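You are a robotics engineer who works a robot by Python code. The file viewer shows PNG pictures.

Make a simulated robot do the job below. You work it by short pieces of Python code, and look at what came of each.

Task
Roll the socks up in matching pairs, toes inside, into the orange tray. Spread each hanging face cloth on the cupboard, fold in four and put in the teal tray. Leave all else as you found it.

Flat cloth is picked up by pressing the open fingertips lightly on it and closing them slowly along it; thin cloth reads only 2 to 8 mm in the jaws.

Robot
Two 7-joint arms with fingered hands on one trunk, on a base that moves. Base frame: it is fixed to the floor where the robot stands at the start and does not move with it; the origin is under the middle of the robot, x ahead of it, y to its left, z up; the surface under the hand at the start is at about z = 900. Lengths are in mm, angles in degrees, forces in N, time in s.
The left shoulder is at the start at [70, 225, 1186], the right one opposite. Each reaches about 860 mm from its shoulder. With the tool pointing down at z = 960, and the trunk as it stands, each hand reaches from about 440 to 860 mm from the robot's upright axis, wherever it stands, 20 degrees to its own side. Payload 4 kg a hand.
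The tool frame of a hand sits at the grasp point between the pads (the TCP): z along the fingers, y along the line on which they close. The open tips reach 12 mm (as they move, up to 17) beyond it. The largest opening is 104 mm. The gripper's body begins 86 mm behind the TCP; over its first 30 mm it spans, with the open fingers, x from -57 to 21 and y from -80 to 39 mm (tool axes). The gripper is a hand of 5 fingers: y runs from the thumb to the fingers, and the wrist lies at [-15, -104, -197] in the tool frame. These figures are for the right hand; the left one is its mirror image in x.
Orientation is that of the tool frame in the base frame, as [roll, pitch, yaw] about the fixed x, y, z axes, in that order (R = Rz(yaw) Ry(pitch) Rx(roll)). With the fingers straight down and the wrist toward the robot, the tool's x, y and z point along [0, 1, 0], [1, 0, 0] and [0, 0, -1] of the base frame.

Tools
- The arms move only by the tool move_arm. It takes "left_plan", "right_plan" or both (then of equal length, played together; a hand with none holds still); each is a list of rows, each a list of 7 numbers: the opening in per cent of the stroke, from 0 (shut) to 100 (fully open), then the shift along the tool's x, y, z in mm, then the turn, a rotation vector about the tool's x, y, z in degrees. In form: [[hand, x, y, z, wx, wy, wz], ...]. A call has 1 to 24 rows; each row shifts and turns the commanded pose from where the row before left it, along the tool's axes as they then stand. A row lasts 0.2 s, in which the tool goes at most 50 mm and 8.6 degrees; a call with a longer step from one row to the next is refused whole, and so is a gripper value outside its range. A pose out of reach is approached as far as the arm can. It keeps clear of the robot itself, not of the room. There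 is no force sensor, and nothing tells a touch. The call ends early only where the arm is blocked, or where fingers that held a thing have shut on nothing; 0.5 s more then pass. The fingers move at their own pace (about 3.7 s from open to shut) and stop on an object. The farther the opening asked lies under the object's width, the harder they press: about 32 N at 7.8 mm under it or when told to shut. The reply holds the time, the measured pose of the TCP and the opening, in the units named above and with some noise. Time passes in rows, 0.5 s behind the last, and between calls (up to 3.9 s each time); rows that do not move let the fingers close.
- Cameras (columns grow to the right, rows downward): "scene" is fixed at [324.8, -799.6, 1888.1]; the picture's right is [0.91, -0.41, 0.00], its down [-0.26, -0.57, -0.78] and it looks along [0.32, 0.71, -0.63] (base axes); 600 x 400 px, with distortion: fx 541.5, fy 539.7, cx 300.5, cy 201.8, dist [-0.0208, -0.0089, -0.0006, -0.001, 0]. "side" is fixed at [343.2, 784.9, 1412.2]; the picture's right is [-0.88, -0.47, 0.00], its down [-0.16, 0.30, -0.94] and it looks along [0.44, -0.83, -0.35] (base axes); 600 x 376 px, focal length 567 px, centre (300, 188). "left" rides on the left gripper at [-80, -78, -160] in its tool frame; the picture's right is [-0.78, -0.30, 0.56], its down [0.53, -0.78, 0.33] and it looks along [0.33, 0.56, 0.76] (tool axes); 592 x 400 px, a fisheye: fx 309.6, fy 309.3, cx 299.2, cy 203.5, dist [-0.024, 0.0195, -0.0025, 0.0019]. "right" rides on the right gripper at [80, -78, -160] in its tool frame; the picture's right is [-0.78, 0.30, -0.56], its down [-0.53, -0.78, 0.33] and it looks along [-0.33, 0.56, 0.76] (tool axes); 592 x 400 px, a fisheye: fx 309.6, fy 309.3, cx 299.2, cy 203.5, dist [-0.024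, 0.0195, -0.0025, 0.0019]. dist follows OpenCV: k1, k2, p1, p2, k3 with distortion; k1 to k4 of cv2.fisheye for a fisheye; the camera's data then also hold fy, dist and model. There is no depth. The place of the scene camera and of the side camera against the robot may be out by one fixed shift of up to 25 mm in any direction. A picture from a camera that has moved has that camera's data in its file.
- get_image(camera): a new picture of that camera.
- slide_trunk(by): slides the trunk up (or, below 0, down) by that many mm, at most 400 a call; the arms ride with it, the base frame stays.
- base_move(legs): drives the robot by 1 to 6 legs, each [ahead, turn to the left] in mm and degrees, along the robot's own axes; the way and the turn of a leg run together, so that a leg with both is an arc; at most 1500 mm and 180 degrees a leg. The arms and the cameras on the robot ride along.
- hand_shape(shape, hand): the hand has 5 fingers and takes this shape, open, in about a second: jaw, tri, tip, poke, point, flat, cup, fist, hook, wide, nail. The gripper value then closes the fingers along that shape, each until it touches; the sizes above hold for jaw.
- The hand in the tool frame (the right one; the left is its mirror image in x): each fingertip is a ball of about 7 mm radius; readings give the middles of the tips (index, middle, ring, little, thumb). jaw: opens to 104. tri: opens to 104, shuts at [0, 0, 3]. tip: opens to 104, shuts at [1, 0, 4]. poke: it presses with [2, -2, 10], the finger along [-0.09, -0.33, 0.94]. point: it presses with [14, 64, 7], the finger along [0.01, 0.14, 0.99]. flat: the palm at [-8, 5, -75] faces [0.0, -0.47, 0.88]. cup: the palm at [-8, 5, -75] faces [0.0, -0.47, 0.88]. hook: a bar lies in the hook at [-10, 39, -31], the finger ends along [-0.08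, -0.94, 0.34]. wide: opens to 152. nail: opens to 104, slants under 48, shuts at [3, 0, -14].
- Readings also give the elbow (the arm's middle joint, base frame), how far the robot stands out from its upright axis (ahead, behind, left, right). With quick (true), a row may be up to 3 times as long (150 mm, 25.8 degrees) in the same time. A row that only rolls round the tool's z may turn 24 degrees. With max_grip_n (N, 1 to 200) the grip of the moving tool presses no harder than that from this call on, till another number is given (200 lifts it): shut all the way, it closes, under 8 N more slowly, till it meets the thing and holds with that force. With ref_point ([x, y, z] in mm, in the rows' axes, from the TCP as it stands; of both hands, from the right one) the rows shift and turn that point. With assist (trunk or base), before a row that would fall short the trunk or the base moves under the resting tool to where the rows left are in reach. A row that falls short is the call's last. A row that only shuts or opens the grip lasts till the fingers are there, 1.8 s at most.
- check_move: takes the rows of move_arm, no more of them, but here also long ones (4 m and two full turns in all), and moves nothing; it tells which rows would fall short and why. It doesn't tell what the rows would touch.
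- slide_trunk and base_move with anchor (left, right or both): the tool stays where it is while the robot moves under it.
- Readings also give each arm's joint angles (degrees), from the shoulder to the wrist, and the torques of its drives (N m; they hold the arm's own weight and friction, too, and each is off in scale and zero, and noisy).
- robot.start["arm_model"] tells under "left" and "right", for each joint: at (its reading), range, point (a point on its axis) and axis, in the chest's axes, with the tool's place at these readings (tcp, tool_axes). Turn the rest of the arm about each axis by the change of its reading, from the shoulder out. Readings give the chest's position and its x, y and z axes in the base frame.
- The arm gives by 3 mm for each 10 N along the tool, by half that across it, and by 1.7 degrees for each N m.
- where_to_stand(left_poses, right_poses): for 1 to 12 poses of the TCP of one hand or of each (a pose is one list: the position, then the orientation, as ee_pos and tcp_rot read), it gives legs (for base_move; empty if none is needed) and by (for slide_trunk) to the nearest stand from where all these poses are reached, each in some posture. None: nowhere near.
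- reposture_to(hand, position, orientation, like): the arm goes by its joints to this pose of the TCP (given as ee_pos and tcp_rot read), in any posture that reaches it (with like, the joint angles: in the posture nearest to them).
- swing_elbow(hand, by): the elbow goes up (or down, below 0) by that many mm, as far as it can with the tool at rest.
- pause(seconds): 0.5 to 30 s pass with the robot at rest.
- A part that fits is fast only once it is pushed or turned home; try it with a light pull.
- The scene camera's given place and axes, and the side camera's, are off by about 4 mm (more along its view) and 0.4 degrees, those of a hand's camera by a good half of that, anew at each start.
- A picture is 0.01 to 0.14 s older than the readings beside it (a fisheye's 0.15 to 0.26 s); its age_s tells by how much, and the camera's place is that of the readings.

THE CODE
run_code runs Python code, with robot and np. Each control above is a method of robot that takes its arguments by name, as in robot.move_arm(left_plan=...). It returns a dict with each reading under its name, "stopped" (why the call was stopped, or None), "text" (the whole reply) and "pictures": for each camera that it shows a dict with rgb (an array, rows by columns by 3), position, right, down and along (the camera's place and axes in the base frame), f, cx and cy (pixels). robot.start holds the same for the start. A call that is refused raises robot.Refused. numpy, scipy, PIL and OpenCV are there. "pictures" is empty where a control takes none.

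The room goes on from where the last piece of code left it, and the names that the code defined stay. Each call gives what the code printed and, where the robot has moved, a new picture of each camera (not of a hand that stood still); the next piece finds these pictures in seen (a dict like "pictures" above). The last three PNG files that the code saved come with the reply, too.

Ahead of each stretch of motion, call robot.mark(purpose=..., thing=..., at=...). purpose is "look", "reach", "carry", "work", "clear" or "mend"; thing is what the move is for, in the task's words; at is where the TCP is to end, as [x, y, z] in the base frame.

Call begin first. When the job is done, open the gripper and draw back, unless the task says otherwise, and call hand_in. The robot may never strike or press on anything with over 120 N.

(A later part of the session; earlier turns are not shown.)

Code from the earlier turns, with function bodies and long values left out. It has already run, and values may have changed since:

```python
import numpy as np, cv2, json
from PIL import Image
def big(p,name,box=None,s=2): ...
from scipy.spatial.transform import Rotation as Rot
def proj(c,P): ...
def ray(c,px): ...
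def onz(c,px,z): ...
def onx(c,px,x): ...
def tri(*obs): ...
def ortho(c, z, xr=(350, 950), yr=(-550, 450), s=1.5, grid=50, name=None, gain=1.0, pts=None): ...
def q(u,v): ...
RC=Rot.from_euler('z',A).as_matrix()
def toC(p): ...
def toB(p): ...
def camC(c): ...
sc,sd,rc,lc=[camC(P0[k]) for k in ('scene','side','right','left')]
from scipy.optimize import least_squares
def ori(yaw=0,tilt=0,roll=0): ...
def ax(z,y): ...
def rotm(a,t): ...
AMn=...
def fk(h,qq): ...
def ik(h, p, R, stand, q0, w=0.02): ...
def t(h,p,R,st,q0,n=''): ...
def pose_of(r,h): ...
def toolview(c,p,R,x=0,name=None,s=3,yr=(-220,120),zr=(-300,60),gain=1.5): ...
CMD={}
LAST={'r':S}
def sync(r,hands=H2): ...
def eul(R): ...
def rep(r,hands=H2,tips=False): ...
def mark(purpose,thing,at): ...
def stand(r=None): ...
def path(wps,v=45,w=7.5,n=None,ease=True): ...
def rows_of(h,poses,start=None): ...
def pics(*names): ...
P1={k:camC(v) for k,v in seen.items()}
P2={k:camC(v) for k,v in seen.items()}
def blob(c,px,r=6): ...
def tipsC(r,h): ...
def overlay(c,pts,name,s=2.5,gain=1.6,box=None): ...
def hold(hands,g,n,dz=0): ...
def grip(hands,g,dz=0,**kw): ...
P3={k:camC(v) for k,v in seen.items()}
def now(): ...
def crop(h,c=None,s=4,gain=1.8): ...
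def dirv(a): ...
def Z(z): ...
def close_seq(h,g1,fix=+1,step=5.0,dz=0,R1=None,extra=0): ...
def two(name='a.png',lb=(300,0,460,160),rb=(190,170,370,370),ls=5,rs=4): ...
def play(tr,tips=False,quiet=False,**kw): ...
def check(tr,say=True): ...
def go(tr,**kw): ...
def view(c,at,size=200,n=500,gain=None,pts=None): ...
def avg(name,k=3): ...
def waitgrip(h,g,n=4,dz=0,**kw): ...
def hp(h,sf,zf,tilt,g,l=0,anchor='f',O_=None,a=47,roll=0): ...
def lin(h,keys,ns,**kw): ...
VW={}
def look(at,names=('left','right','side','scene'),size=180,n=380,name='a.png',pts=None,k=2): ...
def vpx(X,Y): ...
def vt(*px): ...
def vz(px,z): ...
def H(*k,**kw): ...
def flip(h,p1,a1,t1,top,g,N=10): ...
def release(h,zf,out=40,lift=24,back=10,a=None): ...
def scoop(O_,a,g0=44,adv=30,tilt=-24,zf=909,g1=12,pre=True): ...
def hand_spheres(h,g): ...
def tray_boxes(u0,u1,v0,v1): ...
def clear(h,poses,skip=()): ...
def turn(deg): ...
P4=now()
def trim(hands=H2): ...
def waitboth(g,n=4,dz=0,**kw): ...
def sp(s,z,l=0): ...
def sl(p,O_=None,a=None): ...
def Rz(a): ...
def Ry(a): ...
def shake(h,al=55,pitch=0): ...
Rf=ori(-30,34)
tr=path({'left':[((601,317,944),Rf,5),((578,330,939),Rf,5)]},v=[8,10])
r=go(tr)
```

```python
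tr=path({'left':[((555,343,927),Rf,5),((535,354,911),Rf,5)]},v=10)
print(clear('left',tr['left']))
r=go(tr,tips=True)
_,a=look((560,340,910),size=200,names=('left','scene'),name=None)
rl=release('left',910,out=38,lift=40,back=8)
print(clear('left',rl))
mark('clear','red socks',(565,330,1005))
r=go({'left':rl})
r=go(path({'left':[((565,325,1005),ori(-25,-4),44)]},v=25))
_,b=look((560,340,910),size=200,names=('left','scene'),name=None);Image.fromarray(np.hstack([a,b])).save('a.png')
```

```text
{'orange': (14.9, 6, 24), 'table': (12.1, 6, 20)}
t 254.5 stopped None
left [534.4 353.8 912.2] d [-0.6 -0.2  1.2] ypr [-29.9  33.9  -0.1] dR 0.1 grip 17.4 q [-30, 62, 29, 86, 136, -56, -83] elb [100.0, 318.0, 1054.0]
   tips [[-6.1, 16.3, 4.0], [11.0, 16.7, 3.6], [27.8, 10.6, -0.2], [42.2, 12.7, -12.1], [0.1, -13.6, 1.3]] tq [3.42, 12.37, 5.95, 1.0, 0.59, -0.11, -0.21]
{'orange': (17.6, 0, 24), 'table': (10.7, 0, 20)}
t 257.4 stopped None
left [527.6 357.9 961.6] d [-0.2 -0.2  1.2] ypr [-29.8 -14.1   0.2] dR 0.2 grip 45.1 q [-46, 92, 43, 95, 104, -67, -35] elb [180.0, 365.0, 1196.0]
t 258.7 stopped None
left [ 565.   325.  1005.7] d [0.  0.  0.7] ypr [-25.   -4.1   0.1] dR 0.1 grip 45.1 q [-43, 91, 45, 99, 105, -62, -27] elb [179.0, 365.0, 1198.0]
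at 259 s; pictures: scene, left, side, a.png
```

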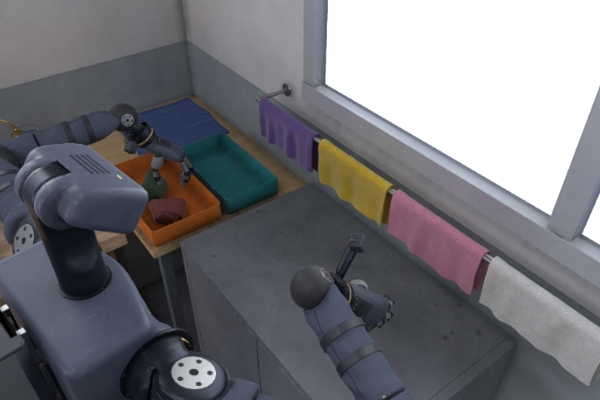

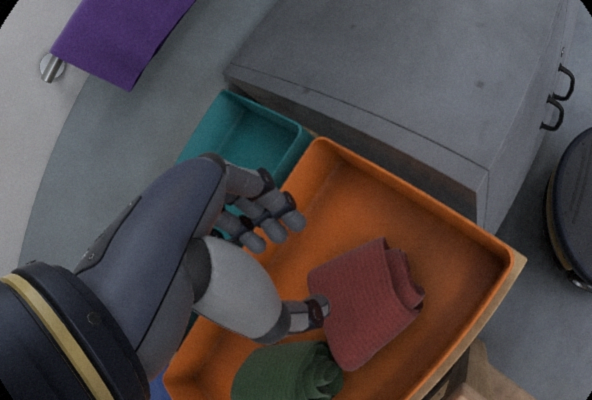

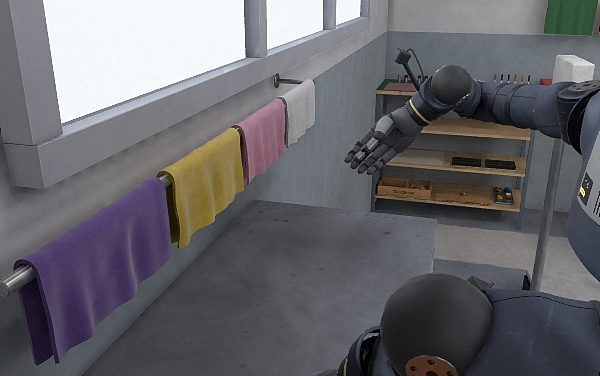

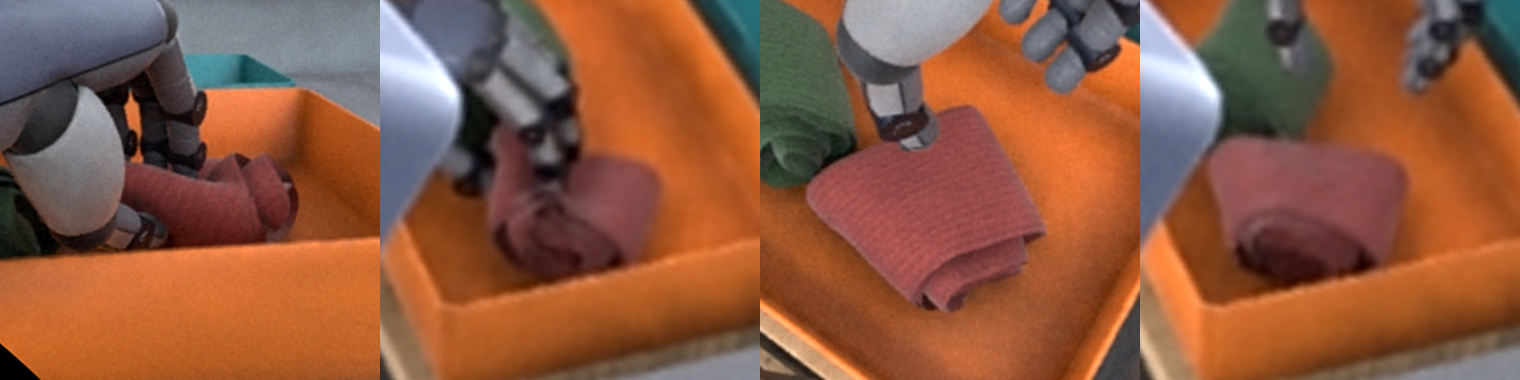

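```python
def seqik(h,poses,st,q0,verbose=True,name=''):
    """damped least squares along the poses, with a soft pull of the elbow to near shoulder height"""
    Rz_=Rz(st[2]);o=np.array([st[0],st[1],st[3]]);rg=AMn[h]['rg'];qq=np.array(q0,float);out=[]
    mid=rg.mean(1);hw=(rg[:,1]-rg[:,0])/2
    for p,R in poses:
        pl=Rz_.T@(np.array(p,float)-o);Rl=Rz_.T@R
        for it in range(150):
            a,b,pts,axs=fk(h,qq);e=np.r_[pl-a,Rot.from_matrix(Rl@b.T).as_rotvec()*200];ne=np.linalg.norm(e)
            J=np.vstack([np.cross(axs,a-pts).T,axs.T*200])*np.pi/180
            if ne>25: e=e*25/ne
            Ji=J.T@np.linalg.inv(J@J.T+np.eye(6)*0.05)
            x=(qq-mid)/hw;g=-np.sign(x)*np.clip(np.abs(x)-.75,0,None)*12
            Je=np.cross(axs,pts[3]-pts)[:,2]*np.pi/180;Je[3:]=0
            g+=Je*(-50-pts[3][2])*0.004
            dq=Ji@e+(np.eye(7)-Ji@J)@g
            qq=np.clip(qq+np.clip(dq,-6,6),rg[:,0]+1,rg[:,1]-1)
            if ne<.3 and it>8: break
        el=Rz_@pts[3]+o;out.append((qq.copy(),ne,el))
        if verbose: print(name,h[0],np.round(p).astype(int),'e%.0f'%ne,qq.round().astype(int),'elb',el.round().astype(int))
    return out
def flipq(q_):
    q_=np.array(q_,float);q_[4]+=-180 if q_[4]>0 else 180;q_[5]*=-1;q_[6]+=-180 if q_[6]>0 else 180;return q_
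def railposes(h,ve,pitch0=12):
    sg=1 if h=='right' else -1;v=ve+sg*35
    return [((800,v-sg*30,1085),shake(h,50,pitch0+10)),((856,v,1078),shake(h,50,pitch0)),((790,v,1105),shake(h,50,45)),((640,v,1190),shake(h,50,80))]
QLf=np.array([80,45,-80,85,-115,70,-110.]);QRn=np.array([80,45,-80,85,-115,70,-110.])
for nm,hd,vl,vr in [('purple',8,315,75),('yellow',-10,42,-195),('yellow',-20,42,-195),('pink',-20,-220,-458),('white',-20,-482,-720)]:
    st=(165,-197,hd,1190);print('---',nm,hd)
    seqik('left',railposes('left',vl),st,QLf);seqik('right',railposes('right',vr),st,QRn)
```

```text
--- purple 8
 l [ 800  310 1085] e0 [ 65  70 -63  83 -98  24 -89] elb [ 282  353 1143]
 l [ 856  280 1078] e0 [  63   60  -63   75 -111   12  -82] elb [ 329  332 1115]
 l [ 790  280 1105] e0 [ 82  64 -67  80 -99  59 -84] elb [ 324  343 1174]
 l [ 640  280 1190] e0 [103  62 -69  77 -90 113 -82] elb [ 326  339 1234]
 r [ 800   80 1085] e0 [  86  -12  -91   68 -162   85    1] elb [ 566 -276 1161]
 r [ 856  110 1078] e39 [  93  -22 -117   44 -151   67   15] elb [ 542 -230 1195]
 r [ 790  110 1105] e0 [ 100  -20  -93   50 -122   79   -9] elb [ 542 -236 1242]
 r [ 640  110 1190] e22 [112 -22 -76  43 -89 103 -14] elb [ 518 -232 1306]
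--- yellow -10
 l [ 800   37 1085] e0 [  57   81  -62  125 -160   53  -15] elb [ 390  320 1161]
 l [ 856    7 1078] e59 [  37   64  -40  116 -163   52  -20] elb [ 428  279 1073]
 l [ 790    7 1105] e0 [  58   66  -41  119 -126   83  -39] elb [ 453  282 1127]
 l [ 640    7 1190] e0 [105  67 -66 114 -75 114 -30] elb [ 459  282 1235]
 r [ 800 -190 1085] e0 [  85   12  -91  100 -163   75   -4] elb [ 507 -535 1160]
 r [ 856 -160 1078] e6 [ 100   -2 -118   83 -163   63   24] elb [ 520 -461 1241]
 r [ 790 -160 1105] e0 [ 106    5  -98   88 -118   70   -9] elb [ 507 -492 1279]
 r [ 640 -160 1190] e0 [109   4 -75  85 -81 102 -16] elb [ 499 -488 1305]
--- yellow -20
 l [ 800   37 1085] e0 [  69  100  -80  131 -163   48   -6] elb [ 387  311 1207]
 l [ 856    7 1078] e88 [  60   88  -75  123 -163   52    6] elb [ 448  289 1179]
 l [ 790    7 1105] e0 [  73   90  -61  126 -119   71  -33] elb [ 437  295 1195]
 l [ 640    7 1190] e4 [131  83 -89 120 -71 114 -29] elb [ 462  280 1230]
 r [ 800 -190 1085] e0 [  83   -1  -90   90 -163   69   -8] elb [ 469 -522 1150]
 r [ 856 -160 1078] e5 [  98  -14 -115   72 -163   56   20] elb [ 482 -448 1224]
 r [ 790 -160 1105] e0 [ 104   -8  -95   77 -117   66  -17] elb [ 472 -477 1267]
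 r [ 640 -160 1190] e0 [109  -9 -72  75 -84 102 -24] elb [ 463 -472 1300]
--- pink -20
 l [ 800 -225 1085] e0 [  87   49  -94  125 -163   91    6] elb [ 606  131 1177]
 l [ 856 -255 1078] e21 [ 105   36 -124  111 -163   83   28] elb [ 623   67 1253]
 l [ 790 -255 1105] e0 [ 110   42 -103  115 -122   83    4] elb [ 607  101 1276]
 l [ 640 -255 1190] e0 [115  39 -81 109 -73 104   3] elb [ 601   88 1308]
 r [ 800 -453 1085] e0 [  66   33  -65   99 -153   51  -41] elb [ 347 -677 1082]
 r [ 856 -423 1078] e33 [  65   23  -67   87 -163   40  -32] elb [ 381 -637 1064]
 r [ 790 -423 1105] e0 [  83   26  -70   91 -124   71  -48] elb [ 394 -658 1161]
 r [ 640 -423 1190] e0 [ 98  25 -63  89 -88 111 -45] elb [ 394 -653 1243]
--- white -20
 l [ 800 -487 1085] e0 [  86    2  -91   80 -162   93    5] elb [ 614 -130 1162]
 l [ 856 -517 1078] e0 [  91   -6 -109   60 -160   79   15] elb [ 595 -173 1187]
 l [ 790 -517 1105] e0 [  97   -4  -89   65 -129   88   -3] elb [ 599 -161 1230]
 l [ 640 -517 1190] e0 [ 104  -10  -67   58 -100  111   -3] elb [ 573 -188 1273]
 r [ 800 -715 1085] e0 [  69   47  -60   69  -97   31 -101] elb [ 286 -726 1116]
 r [ 856 -685 1078] e0 [  67   37  -59   59  -92   18 -112] elb [ 331 -694 1094]
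 r [ 790 -685 1105] e0 [ 86  42 -71  65 -97  59 -91] elb [ 323 -716 1180]
 r [ 640 -685 1190] e0 [104  43 -74  62 -89 108 -89] elb [ 312 -714 1259]
at 259 s; pictures: none, as the robot has not moved
```

```python
def Rx(a): return Rot.from_euler('x',a,degrees=True).as_matrix()
def shake(h,al=50,pitch=0,rho=0):
    sg=1 if h=='right' else -1;a=np.radians(al)
    return Ry(pitch)@Rx(-sg*rho)@ax((np.sin(a),sg*np.cos(a),0),(np.cos(a),-sg*np.sin(a),0))
print(shake('right',40,0,30).round(2)[:,2],shake('left',40,0,30).round(2)[:,2])
def ikz(h,p,R,st,q0,ez):
    Rz_=Rz(st[2]);o=np.array([st[0],st[1],st[3]]);pl=Rz_.T@(np.array(p,float)-o);Rl=Rz_.T@R
    def f(qq):
        a,b,pts,_=fk(h,qq);return np.r_[a-pl,Rot.from_matrix(Rl.T@b).as_rotvec()*200,(pts[3][2]+st[3]-ez)*.3]
    r_=least_squares(f,q0,max_nfev=40);qq=(r_.x+180)%360-180
    if qq[5]>0: qq=flipq(qq)
    return qq,np.linalg.norm(r_.fun[:6])
Q0=np.array([70,35,-70,85,50,-50,100.])
for al,pi_,rho in [(50,10,0),(45,10,25),(40,10,35)]:
    print('=====',al,pi_,rho)
    for nm,hd,vl,vr in [('purple',8,315,75),('yellow',-5,42,-195),('pink',-18,-220,-458),('white',-18,-482,-720)]:
        st=(165,-197,hd,1190)
        for h,v in (('left',vl-35),('right',vr+35)):
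            s=''
            for ez in (1060,1160):
                qq,e=ikz(h,(856,v,1078),shake(h,al,pi_,rho),st,Q0,ez);s+=' e%2.0f j2 %4.0f A %-18s B %-18s|'%(e,qq[1],qq[4:].round().astype(int).tolist(),flipq(qq)[4:].round().astype(int).tolist())
            print('%-6s %s'%(nm,h[0]),s)
```

```text
[ 0.64  0.66 -0.38] [ 0.64 -0.66 -0.38]
===== 50 10 0
purple l  e 0 j2   53 A [70, -20, 83]      B [-110, 20, -97]   | e 0 j2   62 A [-19, -3, -162]    B [161, 3, 18]      |
purple r  e 0 j2  -28 A [-41, -64, 163]    B [139, 64, -17]    | e 0 j2  -23 A [12, -70, -171]    B [-168, 70, 9]     |
yellow l  e 0 j2   56 A [0, -50, 160]      B [180, 50, -20]    | e 0 j2   63 A [-4, -50, -174]    B [176, 50, 6]      |
yellow r  e 0 j2    9 A [-10, -69, 167]    B [170, 69, -13]    | e 0 j2   10 A [2, -70, -172]     B [-178, 70, 8]     |
pink   l  e 0 j2   37 A [-10, -83, 170]    B [170, 83, -10]    | e 0 j2   39 A [1, -84, -170]     B [-179, 84, 10]    |
pink   r  e 0 j2   26 A [4, -39, 152]      B [-176, 39, -28]   | e 0 j2   29 A [-2, -39, -175]    B [178, 39, 5]      |
white  l  e 0 j2  -12 A [-26, -76, 168]    B [154, 76, -12]    | e 0 j2   -9 A [10, -79, -170]    B [-170, 79, 10]    |
white  r  e 0 j2   36 A [80, -22, 65]      B [-100, 22, -115]  | e 0 j2   44 A [-160, -3, -20]    B [20, 3, 160]      |
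===== 45 10 25
purple l  e 0 j2   49 A [81, -31, 42]      B [-99, 31, -138]   | e 0 j2   61 A [122, -10, 30]     B [-58, 10, -150]   |
purple r  e 0 j2  -25 A [-32, -63, 130]    B [148, 63, -50]    | e 0 j2  -18 A [10, -68, 157]     B [-170, 68, -23]   |
yellow l  e 0 j2   56 A [14, -46, 122]     B [-166, 46, -58]   | e 0 j2   65 A [7, -43, 150]      B [-173, 43, -30]   |
yellow r  e 0 j2   11 A [-2, -65, 133]     B [178, 65, -47]    | e 0 j2   13 A [7, -64, 156]      B [-173, 64, -24]   |
pink   l  e 0 j2   39 A [-3, -78, 139]     B [177, 78, -41]    | e 0 j2   43 A [5, -78, 159]      B [-175, 78, -21]   |
pink   r  e 0 j2   26 A [20, -38, 110]     B [-160, 38, -70]   | e 0 j2   30 A [12, -32, 145]     B [-168, 32, -35]   |
white  l  e 0 j2   -9 A [-21, -74, 136]    B [159, 74, -44]    | e 0 j2   -4 A [10, -76, 159]     B [-170, 76, -21]   |
white  r  e 0 j2   31 A [80, -36, 30]      B [-100, 36, -150]  | e 0 j2   42 A [143, -14, 9]      B [-37, 14, -171]   |
===== 40 10 35
purple l  e 0 j2   45 A [80, -42, 27]      B [-100, 42, -153]  | e 0 j2   59 A [122, -20, 18]     B [-58, 20, -162]   |
purple r  e 0 j2  -25 A [-28, -61, 112]    B [152, 61, -68]    | e 0 j2  -15 A [13, -65, 141]     B [-167, 65, -39]   |
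yellow l  e 0 j2   55 A [27, -47, 100]     B [-153, 47, -80]   | e 0 j2   65 A [20, -39, 128]     B [-160, 39, -52]   |
yellow r  e 0 j2   11 A [5, -63, 116]      B [-175, 63, -64]   | e 0 j2   15 A [14, -59, 139]     B [-166, 59, -41]   |
pink   l  e 0 j2   39 A [4, -75, 123]      B [-176, 75, -57]   | e 0 j2   45 A [12, -72, 144]     B [-168, 72, -36]   |
pink   r  e 0 j2   24 A [34, -40, 85]      B [-146, 40, -95]   | e 0 j2   30 A [29, -29, 117]     B [-151, 29, -63]   |
white  l  e 0 j2   -8 A [-16, -72, 120]    B [164, 72, -60]    | e 0 j2   -2 A [12, -73, 144]     B [-168, 73, -36]   |
white  r  e 0 j2   22 A [67, -51, 13]      B [-113, 51, -167]  | e 0 j2   39 A [134, -24, 5]      B [-46, 24, -175]   |
at 259 s; pictures: none, as the robot has not moved
```

```python
def layo(h,yaw=60,tilt=-25): return ori(yaw if h=='left' else -yaw,tilt)
def railposes(h,ve):
    sg=1 if h=='right' else -1;v=ve+sg*32
    return [((800,v-sg*35,1095),shake(h,45,10,30)),((856,v,1078),shake(h,45,5,30)),((790,v,1105),shake(h,45,45,30)),((650,v,1185),shake(h,50,70,30))]
print(eul(shake('left',50,70,30)),eul(shake('left',55,90,30)),eul(shake('right',55,90,30)))
QA=np.array([70,40,-70,85,40,-55,110.])
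for nm,hd,vl,vr in [('purple',14,315,75),('yellow',-15,42,-195),('pink',-15,-220,-458),('white',-15,-482,-720)]:
    st=(165,-197,hd,1190);print('---',nm,hd)
    seqik('left',railposes('left',vl),st,QA);seqik('right',railposes('right',vr),st,QA)
st=(165,-197,-15,1190);print('--- lay, fold')
seqik('left',[((765,-328,1130),layo('left',55)),((550,-328,922),layo('left',55)),((545,-318,935),ori(-25,35,-10)),((512,-345,905),ori(-25,40,-10)),((610,-345,1000),ori(-20,10,-12)),((705,-345,920),ori(-15,-20,-12)),
   ((670,-545,905),ori(-90,-35)),((670,-450,1000),ori(-90,0)),((670,-345,925),ori(-90,30)),((670,-425,918),ori(-90,-24)),((760,100,1060),ori(-70,0)),((780,340,1020),ori(-60,10)),((780,430,910),ori(-60,25))],st,QA)
seqik('right',[((765,-498,1130),layo('right',55)),((550,-498,922),layo('right',55)),((545,-508,935),ori(15,35,10)),((512,-535,905),ori(15,40,10)),((610,-535,1000),ori(15,10,12)),((705,-535,920),ori(15,-20,12))],st,QA);
```

```text
[ 48.84920167 -28.23060537 -19.64475373] [ 6.00000000e+01 -3.50000000e+01 -1.90833281e-14] [-6.00000000e+01 -3.50000000e+01  1.90833281e-14]
--- purple 14
 l [ 800  318 1095] e0 [ 72  59 -69  72 110 -19  30] elb [ 285  347 1141]
 l [ 856  283 1078] e0 [ 69  48 -65  64 113 -14  21] elb [ 336  318 1113]
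 l [ 790  283 1105] e0 [ 96  48 -86  61  98 -59  54] elb [ 348  320 1218]
 l [ 650  283 1185] e0 [111  55 -86  72  96 -95  65] elb [ 302  335 1266]
 r [ 800   72 1095] e0 [ 76   0 -79  82  -2 -89 142] elb [ 593 -300 1112]
 r [ 856  107 1078] e0 [ 75  -8 -81  61  -8 -74 146] elb [ 577 -260 1110]
 r [ 790  107 1105] e0 [ 82 -13 -59  58  27 -93 126] elb [ 573 -236 1158]
 r [ 650  107 1185] e0 [  99  -17  -58   57   60 -114  138] elb [ 555 -213 1247]
--- yellow -15
 l [ 800   45 1095] e0 [ 56  95 -65 127   7 -40 149] elb [ 373  322 1203]
 l [ 856   10 1078] e0 [ 54  81 -64 117  -3 -43 151] elb [ 434  298 1156]
 l [ 790   10 1105] e0 [ 74  79 -57 115  68 -75 108] elb [ 450  291 1179]
 l [ 650   10 1185] e0 [  94   75  -52  118   96 -114  118] elb [ 470  280 1209]
 r [ 800 -198 1095] e0 [ 73   9 -78  97   5 -67 134] elb [ 472 -544 1099]
 r [ 856 -163 1078] e0 [ 72   0 -81  79  -5 -57 138] elb [ 485 -492 1094]
 r [ 790 -163 1105] e0 [ 82  -5 -65  77  44 -85 114] elb [ 500 -472 1154]
 r [ 650 -163 1185] e0 [  95   -7  -58   82   72 -114  126] elb [ 502 -459 1227]
--- pink -15
 l [ 800 -217 1095] e0 [ 67  44 -71 123   3 -85 139] elb [ 570  152 1097]
 l [ 856 -252 1078] e0 [ 67  37 -74 108  -6 -76 142] elb [ 583  115 1086]
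 l [ 790 -252 1105] e0 [  76   33  -58  106   45 -100  128] elb [ 605   86 1132]
 l [ 650 -252 1185] e0 [ 101   30  -66  107   89 -114  149] elb [ 607   73 1255]
 r [ 800 -461 1095] e0 [ 68  44 -67 103  22 -40 116] elb [ 343 -703 1102]
 r [ 856 -426 1078] e0 [ 66  33 -68  90   9 -34 122] elb [ 387 -659 1079]
 r [ 790 -426 1105] e0 [ 88  33 -74  88  68 -69  98] elb [ 409 -665 1188]
 r [ 650 -426 1185] e0 [ 100   35  -67   95   90 -103  105] elb [ 395 -672 1248]
--- white -15
 l [ 800 -479 1095] e0 [ 76  -1 -79  80  -2 -88 143] elb [ 593 -106 1113]
 l [ 856 -514 1078] e0 [ 75  -9 -80  58  -9 -74 146] elb [ 575 -147 1112]
 l [ 790 -514 1105] e0 [ 83 -14 -59  56  27 -92 126] elb [ 571 -171 1161]
 l [ 650 -514 1185] e0 [  99  -19  -57   54   58 -114  137] elb [ 550 -195 1246]
 r [ 800 -723 1095] e0 [ 71  57 -66  69 112 -22  26] elb [ 287 -738 1135]
 r [ 856 -688 1078] e0 [ 68  46 -61  60 115 -17  15] elb [ 338 -707 1107]
 r [ 790 -688 1105] e0 [ 95  46 -84  57  99 -60  51] elb [ 350 -711 1216]
 r [ 650 -688 1185] e0 [110  53 -85  69  96 -95  62] elb [ 302 -728 1266]
--- lay, fold
 l [ 765 -328 1130] e0 [ 101    6  -76   55   79 -114  117] elb [ 607  -69 1256]
 l [ 550 -328  922] e0 [  81   13  -89  107   78 -103  164] elb [ 615  -30 1137]
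 l [ 545 -318  935] e0 [  96    5 -135  138    1 -105  141] elb [ 611  -75 1215]
 l [ 512 -345  905] e0 [  79    2 -132  131  -13 -114  129] elb [ 600  -85 1113]
 l [ 610 -345 1000] e0 [ 93  25 -98 126  40 -80 107] elb [ 619   39 1209]
 l [ 705 -345  920] e0 [ 85  21 -93  87  73 -69  75] elb [ 620   19 1164]
 l [ 670 -545  905] e179 [ 83 -22 -91   9  86 -78 -29] elb [ 540 -212 1155]
 l [ 670 -450 1000] e0 [ 83  10 -79  77  88 -62 -10] elb [ 616  -45 1157]
 l [ 670 -345  925] e0 [ 56  39 -70  98 102 -31 -42] elb [ 559  128 1044]
 l [ 670 -425  918] e0 [ 85  -2 -92  61  90 -73 -13] elb [ 600 -112 1163]
 l [ 760  100 1060] e0 [ 85  80 -72  86 116 -78 -49] elb [ 448  293 1189]
 l [ 780  340 1020] e0 [ 84  73 -71  23 125 -96 -91] elb [ 483  271 1183]
 l [780 430 910] e118 [  63   70  -28   11  119  -94 -111] elb [ 494  261 1159]
 r [ 765 -498 1130] e0 [ 100   15  -74   49   73 -106   71] elb [ 465 -579 1249]
 r [ 550 -498  922] e0 [ 75  51 -81 118  69 -95 105] elb [ 319 -724 1136]
 r [ 545 -508  935] e0 [ 40  84 -73 130 -43 -12 120] elb [ 127 -758 1154]
 r [ 512 -535  905] e0 [ 19  88 -64 126 -98 -23 168] elb [ 106 -755 1165]
 r [ 610 -535 1000] e44 [  28   33   -3  116 -119   89  171] elb [ 267 -649  958]
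 r [ 705 -535  920] e8 [  51   14  -16   72 -140  104  171] elb [ 407 -574 1003]
at 259 s; pictures: none, as the robot has not moved
```

```python
st=stand();qs=np.array(LAST['r']['right_joint angles'])
def jointpath(h,qa,qb,st,n=14):
    Rz_=Rz(st[2]);o=np.array([st[0],st[1],st[3]]);out=[]
    for x in np.linspace(0,1,n):
        a,b,pts,_=fk(h,qa+(qb-qa)*x);out.append((Rz_@a+o,Rz_@b,34))
    return out
for tp in [(720,-60,1110),(680,-150,1120)]:
    qe=seqik('right',[(tp,shake('right',45,15,30))],st,QA)[0][0]
    jp=jointpath('right',qs,qe,st);print(np.round([a[0] for a in jp]).astype(int).tolist(),clear('right',jp))
def planeview(c,u,vr,zr,s=3,gain=1.6,grid=20):
    W=int((vr[1]-vr[0])*s);Hh=int((zr[1]-zr[0])*s)
    V,Zz=np.meshgrid(vr[1]-(np.arange(W)+.5)/s,zr[1]-(np.arange(Hh)+.5)/s)
    uv=proj(c,np.stack([np.full(V.size,u),V.ravel(),Zz.ravel()],1)).astype(np.float32)
    im=np.clip(cv2.remap(c['rgb'],uv[:,0].reshape(Hh,W),uv[:,1].reshape(Hh,W),cv2.INTER_CUBIC)*float(gain),0,255).astype(np.uint8);ov=im.copy()
    vs=range(int(np.ceil(vr[0]/grid)*grid),int(vr[1]),grid);zs=range(int(np.ceil(zr[0]/grid)*grid),int(zr[1]),grid)
    for v in vs: cv2.line(ov,(int((vr[1]-v)*s),0),(int((vr[1]-v)*s),Hh),(255,255,255),1)
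    for z in zs: cv2.line(ov,(0,int((zr[1]-z)*s)),(W,int((zr[1]-z)*s)),(255,255,255),1)
    im=cv2.addWeighted(ov,.2,im,.8,0)
    for v in vs: cv2.putText(im,str(v),(int((vr[1]-v)*s)+1,11),0,.38,(255,255,0),1)
    for z in zs: cv2.putText(im,str(z),(1,int((zr[1]-z)*s)-2),0,.38,(255,255,0),1)
    return im
Pn={k:avg(k,3) for k in ('left','right','side','scene')}
VW.update(cs={'a':Pn['left'],'b':Pn['side'],'c':Pn['scene'],'d':lc},at=np.array([868,315,1085.]),size=130,n=380,names=('a','b','c','d'))
r1=np.hstack([view(VW['cs'][k],VW['at'],130,380) for k in VW['names']])
cs2={'a':P1['left'],'b':Pn['side'],'c':Pn['scene'],'d':P2['right']}
r2=np.hstack([view(cs2[k],(868,62,1085),130,380) for k in 'abcd'])
Image.fromarray(np.vstack([r1,r2])).save('a.png')
```

```text
r [ 720  -60 1110] e0 [  75   13  -78  114    7 -103  142] elb [ 588 -419 1113]
[[679, -347, 1089], [657, -264, 1083], [624, -192, 1095], [590, -135, 1124], [564, -95, 1163], [553, -67, 1206], [559, -50, 1246], [580, -39, 1275], [612, -33, 1287], [649, -28, 1281], [685, -27, 1255], [711, -30, 1214], [724, -41, 1162], [720, -60, 1110]] {}
 r [ 680 -150 1120] e0 [  74   27  -75  134   10 -109  142] elb [ 576 -499 1114]
[[679, -347, 1089], [650, -265, 1084], [608, -197, 1097], [566, -145, 1127], [533, -111, 1168], [516, -91, 1213], [517, -82, 1255], [536, -80, 1286], [567, -82, 1299], [604, -85, 1293], [641, -92, 1267], [668, -103, 1224], [682, -122, 1172], [680, -150, 1120]] {}
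at 259 s; pictures: a.png
```

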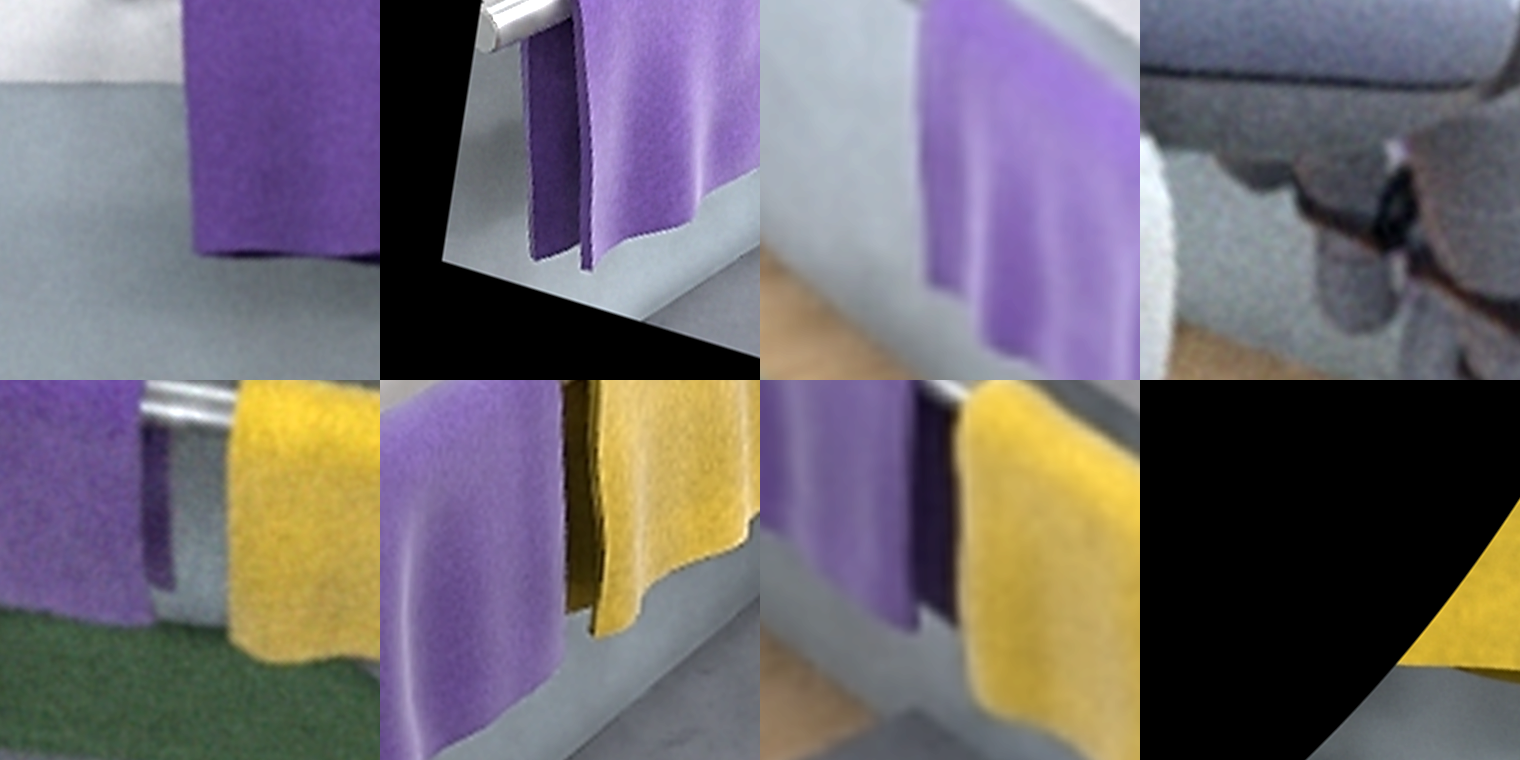

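```python
cs1=dict(VW['cs'])
def vp(c,at,X,Y,size=130,n=380):
    at=np.array(at,float);f=at-c['position'];f/=np.linalg.norm(f);rr=np.cross(f,[0,0,1.]);rr/=np.linalg.norm(rr);dn=np.cross(f,rr)
    return proj(c,at+size*(((X%n)/n-.5)*rr+((Y%n)/n-.5)*dn))[0]
A1=(868,315,1085);A2=(868,62,1085)
OBS=[]  # (point name, camera kind, camera, pixel)
def ob(n,kind,c,px): OBS.append((n,kind,c,np.array(px,float)))
ob('pLf','left',cs1['a'],vp(cs1['a'],A1,196,255));ob('pLf','side',cs1['b'],vp(cs1['b'],A1,592,269));ob('pLf','scene',cs1['c'],vp(cs1['c'],A1,928,286))
ob('pRf','left',cs2['a'],vp(cs2['a'],A2,155,625));ob('pRf','side',cs2['b'],vp(cs2['b'],A2,561,668));ob('pRf','scene',cs2['c'],vp(cs2['c'],A2,918,632));ob('pRf','left',lc,q(836,294))
ob('yR','scene',sc,q(953,567));ob('yR','side',sd,q(609,474));ob('yR','right',rc,q(527,131));ob('yR','left',lc,q(1092,55));ob('yR','right',P1['right'],(123,120));ob('yR','left',P1['left'],(500,84))
ob('kL','scene',sc,q(970,581));ob('kL','side',sd,q(622,459));ob('kL','right',rc,q(563,149));ob('kL','right',P1['right'],(139,132))
ob('kR','scene',sc,q(1177,737));ob('kR','right',rc,q(855,313));ob('kR','right',P4['right'],(395,94))
for n,(a_,b_,c_,d_) in dict(g1=((663,801),(1012,760),(246,624),(1403,438)),g2=((709,808),(976,731),(306,597),(1395,383)),g3=((802,680),(714,751),(298,335),(1167,321)),g4=((841,688),(692,721),(353,324),(1169,275))).items():
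    ob(n,'scene',sc,q(*a_));ob(n,'side',sd,q(*b_));ob(n,'right',rc,q(*c_));ob(n,'left',lc,q(*d_))
ob('g3','right',P2['right'],(206,330));ob('g4','right',P2['right'],(259,358));ob('g3','left',P1['left'],(501,213));ob('g4','left',P1['left'],(508,189))
ob('cc','scene',sc,q(1292,858));ob('cc','side',sd,q(634,500));ob('cc','right',rc,q(817,350))
views=[('right',rc),('left',lc),('left',P1['left']),('right',P1['right']),('right',P2['right']),('right',P3['right']),('right',P4['right']),('left',P4['left']),('left',Pn['left']),('right',Pn['right']),('scene',Pn['scene']),('side',Pn['side'])]
for i,Pq in enumerate([(759,192,900),(760,77,900),(765,-198,900),(565,106,900),(925,-467,900),(648,-277,900),(558,-432,900),(626,-427,900)]):
    for kind,c in views:
        px=proj(c,Pq)[0]
        if 10<px[0]<580 and 10<px[1]<c['rgb'].shape[0]-10:
            b=blob(c,px,6);g=cv2.GaussianBlur(c['rgb'].astype(np.float32).mean(2),(0,0),1.0);u_,v_=int(round(b[0])),int(round(b[1]));w=g[v_-5:v_+6,u_-5:u_+6]
            ring=np.r_[w[0],w[-1],w[:,0],w[:,-1]]
            if np.hypot(*(np.array(b)-px))<4 and ring.mean()-w[5,5]>3.0 and ring.std()<2.6: ob('s%d'%i,kind,c,b)
names=sorted({o[0] for o in OBS});names=[n for n in names if sum(o[0]==n for o in OBS)>1];OB=[o for o in OBS if o[0] in names]
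KINDS=['left','right','scene','side']
def adj(c,x):
    M=np.stack([c['right'],c['down'],c['along']],1);c=dict(c);c['position']=c['position']+M@x[:3];M=M@Rot.from_rotvec(x[3:],degrees=True).as_matrix();c['right'],c['down'],c['along']=M.T;return c
X0=np.r_[np.zeros(24),np.concatenate([tri(*[(o[2],o[3]) for o in OB if o[0]==n])[0] for n in names])]
def res(x):
    out=[]
    for n,k,c,px in OB:
        i=names.index(n);j=KINDS.index(k);out+=list((proj(adj(c,x[6*j:6*j+6]),x[24+3*i:27+3*i])[0]-px)/0.7)
    for j,k in enumerate(KINDS): out+=list(x[6*j:6*j+3]/(2 if j<2 else 10))+list(x[6*j+3:6*j+6]/(.25 if j<2 else .4))
    for i,n in enumerate(names):
        if n[0]=='s': out.append((x[26+3*i]-900.5)/.7)
    return np.array(out)
sol=least_squares(res,X0,loss='soft_l1');CAL={k:sol.x[6*j:6*j+6] for j,k in enumerate(KINDS)}
print(len(OB),'rms',np.sqrt(np.mean(res(X0)**2)).round(2),np.sqrt(np.mean(sol.fun**2)).round(2))
for k in KINDS: print(k,CAL[k].round(2))
for i,n in enumerate(names): print(n,sum(o[0]==n for o in OB),sol.x[24+3*i:27+3*i].round(1))
sdc=adj(cs1['b'],CAL['side'])
o_,d_=ray(sdc,vp(cs1['b'],A1,537,260));print('back left',o_+d_*(316-o_[1])/d_[1])
```

```text
67 rms 2.44 0.58
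left [ 0.06 -1.49  0.53 -0.11  0.4   0.05]
right [ 0.7  -0.68  0.95 -0.28 -0.04  0.01]
scene [-2.54  0.25 -3.28  0.14 -0.01  0.2 ]
side [  3.58 -10.34  -0.71  -0.36   0.28  -0.08]
cc 3 [ 967.9 -537.1  898.6]
g1 4 [ 552.4 -154.4  902.4]
g2 4 [ 581.5 -185.3  902.2]
g3 6 [ 749.1 -108.4  902.2]
g4 6 [ 774.9 -141.3  902.9]
kL 4 [ 853.9 -222.4 1063.1]
kR 3 [ 859.4 -457.3 1059. ]
pLf 3 [ 853.3  309.8 1062.4]
pRf 4 [ 858.2   70.9 1059.4]
s0 2 [757.  188.2 900.5]
s1 2 [756.7  74.3 900.6]
s2 7 [ 763.  -200.   900.8]
s3 4 [563.1 103.9 900.2]
s4 7 [ 922.8 -468.1  900.5]
s6 2 [ 558.1 -432.7  900.4]
yR 6 [ 856.3 -195.6 1060.4]
back left [ 874.1314778   316.         1058.89881886]
at 259 s; pictures: none, as the robot has not moved
```

```python
def pics(*names): return [adj(camC(robot.get_image(camera=n)['pictures'][n]),CAL[n]) for n in names]
def now(): return {k:adj(camC(v),CAL[k]) for k,v in seen.items()}
mark('reach','purple face cloth',(720,-40,1110))
r=turn(5.7)
st=stand();Rr_=shake('right',55,12,30);tp=(720,-40,1110)
qe=seqik('right',[(tp,Rr_)],st,QA)[0][0]
jp=jointpath('right',np.array(r['right_joint angles']),qe,st);print(np.round([a[0] for a in jp]).astype(int).tolist(),clear('right',jp))
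r=robot.reposture_to(hand='right',position=[float(x) for x in toB(tp)],orientation=[float(x) for x in Rot.from_matrix(RC@Rr_).as_euler('xyz',degrees=True)],like=[float(x) for x in qe])
CMD['right']=(np.array(tp,float),Rr_,CMD['right'][2]);rep(r);print(r['text'][-300:])
```

```text
t 260.1 stopped None
left [ 511.4  362.2 1005. ] d [0. 0. 0.] ypr [-19.4  -4.1   0. ] dR 0.0 grip 45.1 q [-43, 91, 45, 99, 105, -62, -27] elb [124.0, 364.0, 1198.0]
right [ 691.4 -295.2 1090.3] d [0. 0. 0.] ypr [-57.6 -23.8  50.6] dR 0.0 grip 33.7 q [73, 63, -60, 141, -129, 99, -15] elb [510.0, -640.0, 1153.0]
[ 164.9 -196.5   13.9 1191.5]
 r [ 720  -40 1110] e4 [  68    9  -76  111  -13 -114  136] elb [ 592 -357 1073]
[[691, -296, 1090], [665, -211, 1086], [627, -140, 1100], [591, -85, 1130], [564, -47, 1171], [552, -23, 1216], [559, -9, 1257], [582, -2, 1285], [616, 2, 1296], [655, 3, 1288], [691, 1, 1260], [717, -5, 1216], [727, -17, 1164], [720, -37, 1111]] {}
t 265.4 stopped None
left [ 511.6  361.6 1005.2] d [ 0.2 -0.6  0.2] ypr [-19.4  -4.2  -0. ] dR 0.1 grip 45.1 q [-43, 91, 45, 99, 105, -62, -27] elb [124.0, 363.0, 1199.0]
right [ 720.3  -39.8 1109.7] d [ 0.3  0.2 -0.3] ypr [-47.7  16.3  61.9] dR 0.1 grip 33.7 q [91, 10, -97, 111, 14, -115, 162] elb [615.0, -359.0, 1194.0]
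1]
right_elbow: [676.0, -223.0, 1194.0]
trunk travel left (down, up): [-687.0, 253.0]
robot x, y, heading: [200.3, -159.2, 25.9]
stands out: [600.0, 270.0, 610.0, 330.0]
chest position: [202.6, -158.5, 1192.3]
chest axes: [[0.8994, 0.4372, -0.0002], [-0.4372, 0.8994, -0.0003], [0.0001, 0.0003, 1.0]]
at 265 s; pictures: scene, right, left, side
```

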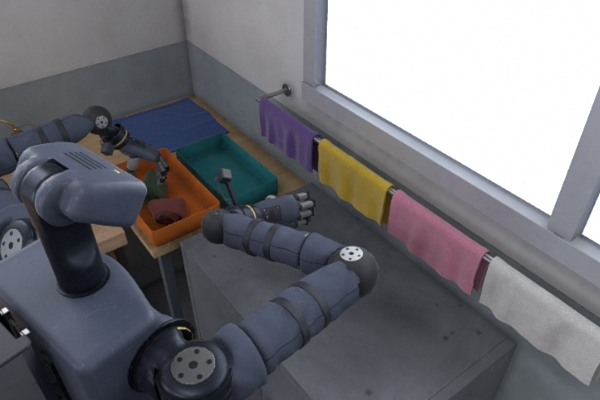

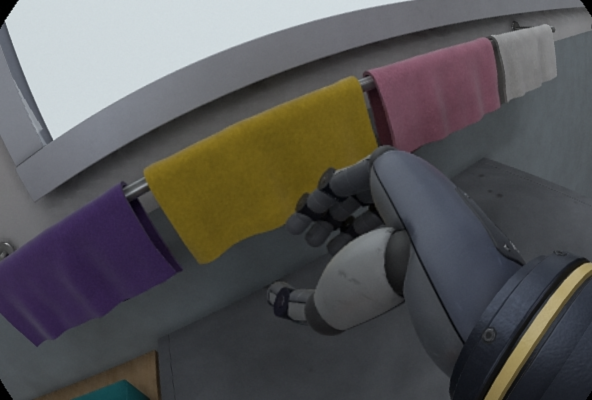

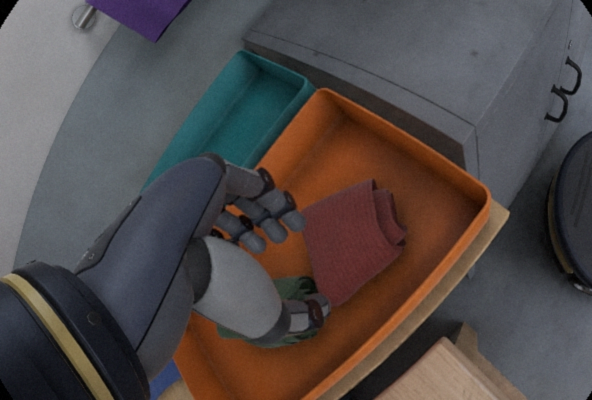

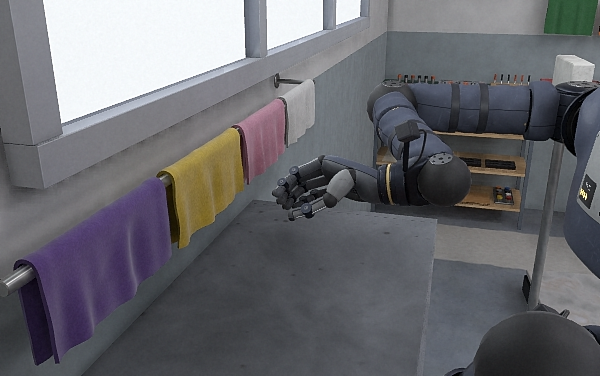

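```python
P6=now()
def idx_pose(h,u,v,z,al=55,pitch=0,rho=30,g=44):
    R=shake(h,al,pitch,rho);off=np.array([6. if h=='right' else -6.,g/2+7,3.7]);return (np.array([u,v,z],float)-R@off,R,g)
CL={'purple':dict(left=(855,310,1061),right=(859,71,1059))}
def ip(c,h,du,w,dz,**kw):
    u,v,z=CL[c][h];return idx_pose(h,u+du,v+(w if h=='right' else -w),z+dz,**kw)
tr=path({'left':[((620,345,1065),Rot.from_matrix([CMD['left'][1],shake('left',55,20,30)]).mean().as_matrix(),44),((740,325,1095),shake('left',55,18,30),44),ip('purple','left',-28,-14,32)],
         'right':[((745,0,1108),shake('right',55,9,30),44),((780,45,1098),shake('right',55,5,30),44),ip('purple','right',-28,-14,32)]},v=[40,40,25],w=8)
print(clear('left',tr['left']),clear('right',tr['right']))
mark('reach','purple face cloth',tr['left'][-1][0])
r=go(tr,tips=True)
```

```text
{} {}
t 269.3 stopped None
left [ 808.1  307.3 1076.9] d [ 0.8 -1.  -0.1] ypr [ 50.8  24.2 -71.4] dR 0.3 grip 45.1 q [-67, 133, 28, 79, 121, 39, 59] elb [336.0, 318.0, 1261.0]
   tips [[-5.7, 29.7, 4.4], [11.2, 29.1, 3.2], [27.4, 29.6, 0.1], [42.1, 31.1, -12.2], [-0.3, -29.9, 1.9]] tq [15.89, 2.33, 5.39, -4.58, 0.0, 1.11, -0.33]
right [ 811.5   73.  1075. ] d [0.2 0.2 0. ] ypr [-51.1  24.3  71.6] dR 0.1 grip 42.5 q [74, -6, -89, 70, -17, -93, 152] elb [577.0, -268.0, 1096.0]
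   tips [[5.6, 29.0, 4.0], [-11.4, 29.8, 3.6], [-27.5, 29.1, -0.4], [-43.6, 31.8, -12.1], [-0.2, -30.3, 2.9]] tq [17.49, -2.25, 5.19, 1.52, -1.26, -0.09, -0.05]
at 269 s; pictures: scene, right, left, side
```

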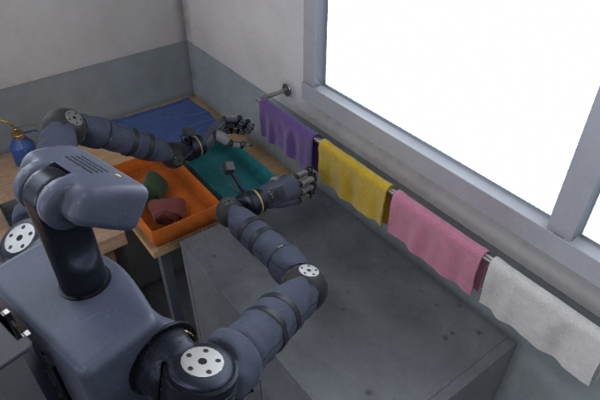

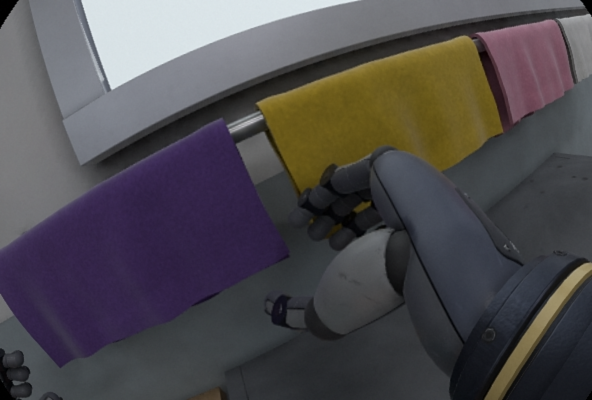

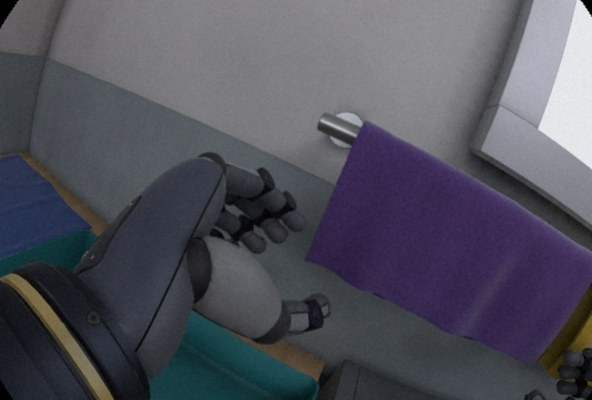

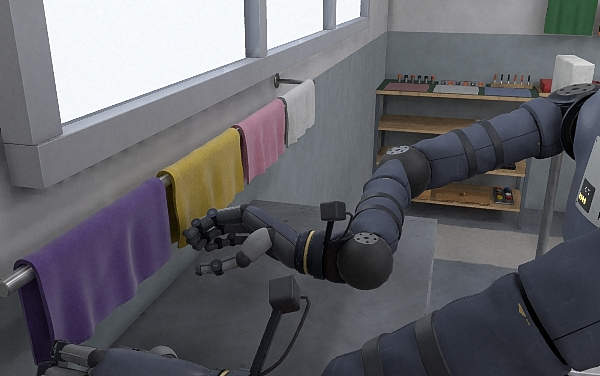

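```python
cs=pics('scene','side','left','right')
for n,c in zip(['scene','side','left','right'],cs): print(n,c['rgb'].shape,c['position'].round())
top=np.hstack([cv2.resize(np.clip(cs[0]['rgb']*1.2,0,255).astype(np.uint8),(900,600)),cv2.resize(np.clip(cs[1]['rgb']*1.2,0,255).astype(np.uint8),(900,600))])
bot=np.hstack([cv2.resize(np.clip(cs[2]['rgb']*1.5,0,255).astype(np.uint8),(900,600)),cv2.resize(np.clip(cs[3]['rgb']*1.5,0,255).astype(np.uint8),(900,600))])
Image.fromarray(np.vstack([top,bot])).save('all.png')
print(AMn['left']['rg'],AMn['right']['rg'])
rep(LAST['r'])
```

```text
scene (400, 600, 3) [ 148. -850. 1890.]
side (376, 600, 3) [ 496.  693. 1422.]
left (400, 592, 3) [ 634.  291. 1162.]
right (400, 592, 3) [ 638.   88. 1158.]
[[ -66.  170.]
 [ -23.  147.]
 [-147.  147.]
 [   2.  144.]
 [-164.  164.]
 [-115.  115.]
 [-172.  172.]] [[ -66.  170.]
 [ -23.  147.]
 [-147.  147.]
 [   2.  144.]
 [-164.  164.]
 [-115.  115.]
 [-172.  172.]]
t 269.3 stopped None
left [ 808.1  307.3 1076.9] d [ 0.8 -1.  -0.1] ypr [ 50.8  24.2 -71.4] dR 0.3 grip 45.1 q [-67, 133, 28, 79, 121, 39, 59] elb [336.0, 318.0, 1261.0]
right [ 811.5   73.  1075. ] d [0.2 0.2 0. ] ypr [-51.1  24.3  71.6] dR 0.1 grip 42.5 q [74, -6, -89, 70, -17, -93, 152] elb [577.0, -268.0, 1096.0]
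at 269 s; pictures: all.png
```

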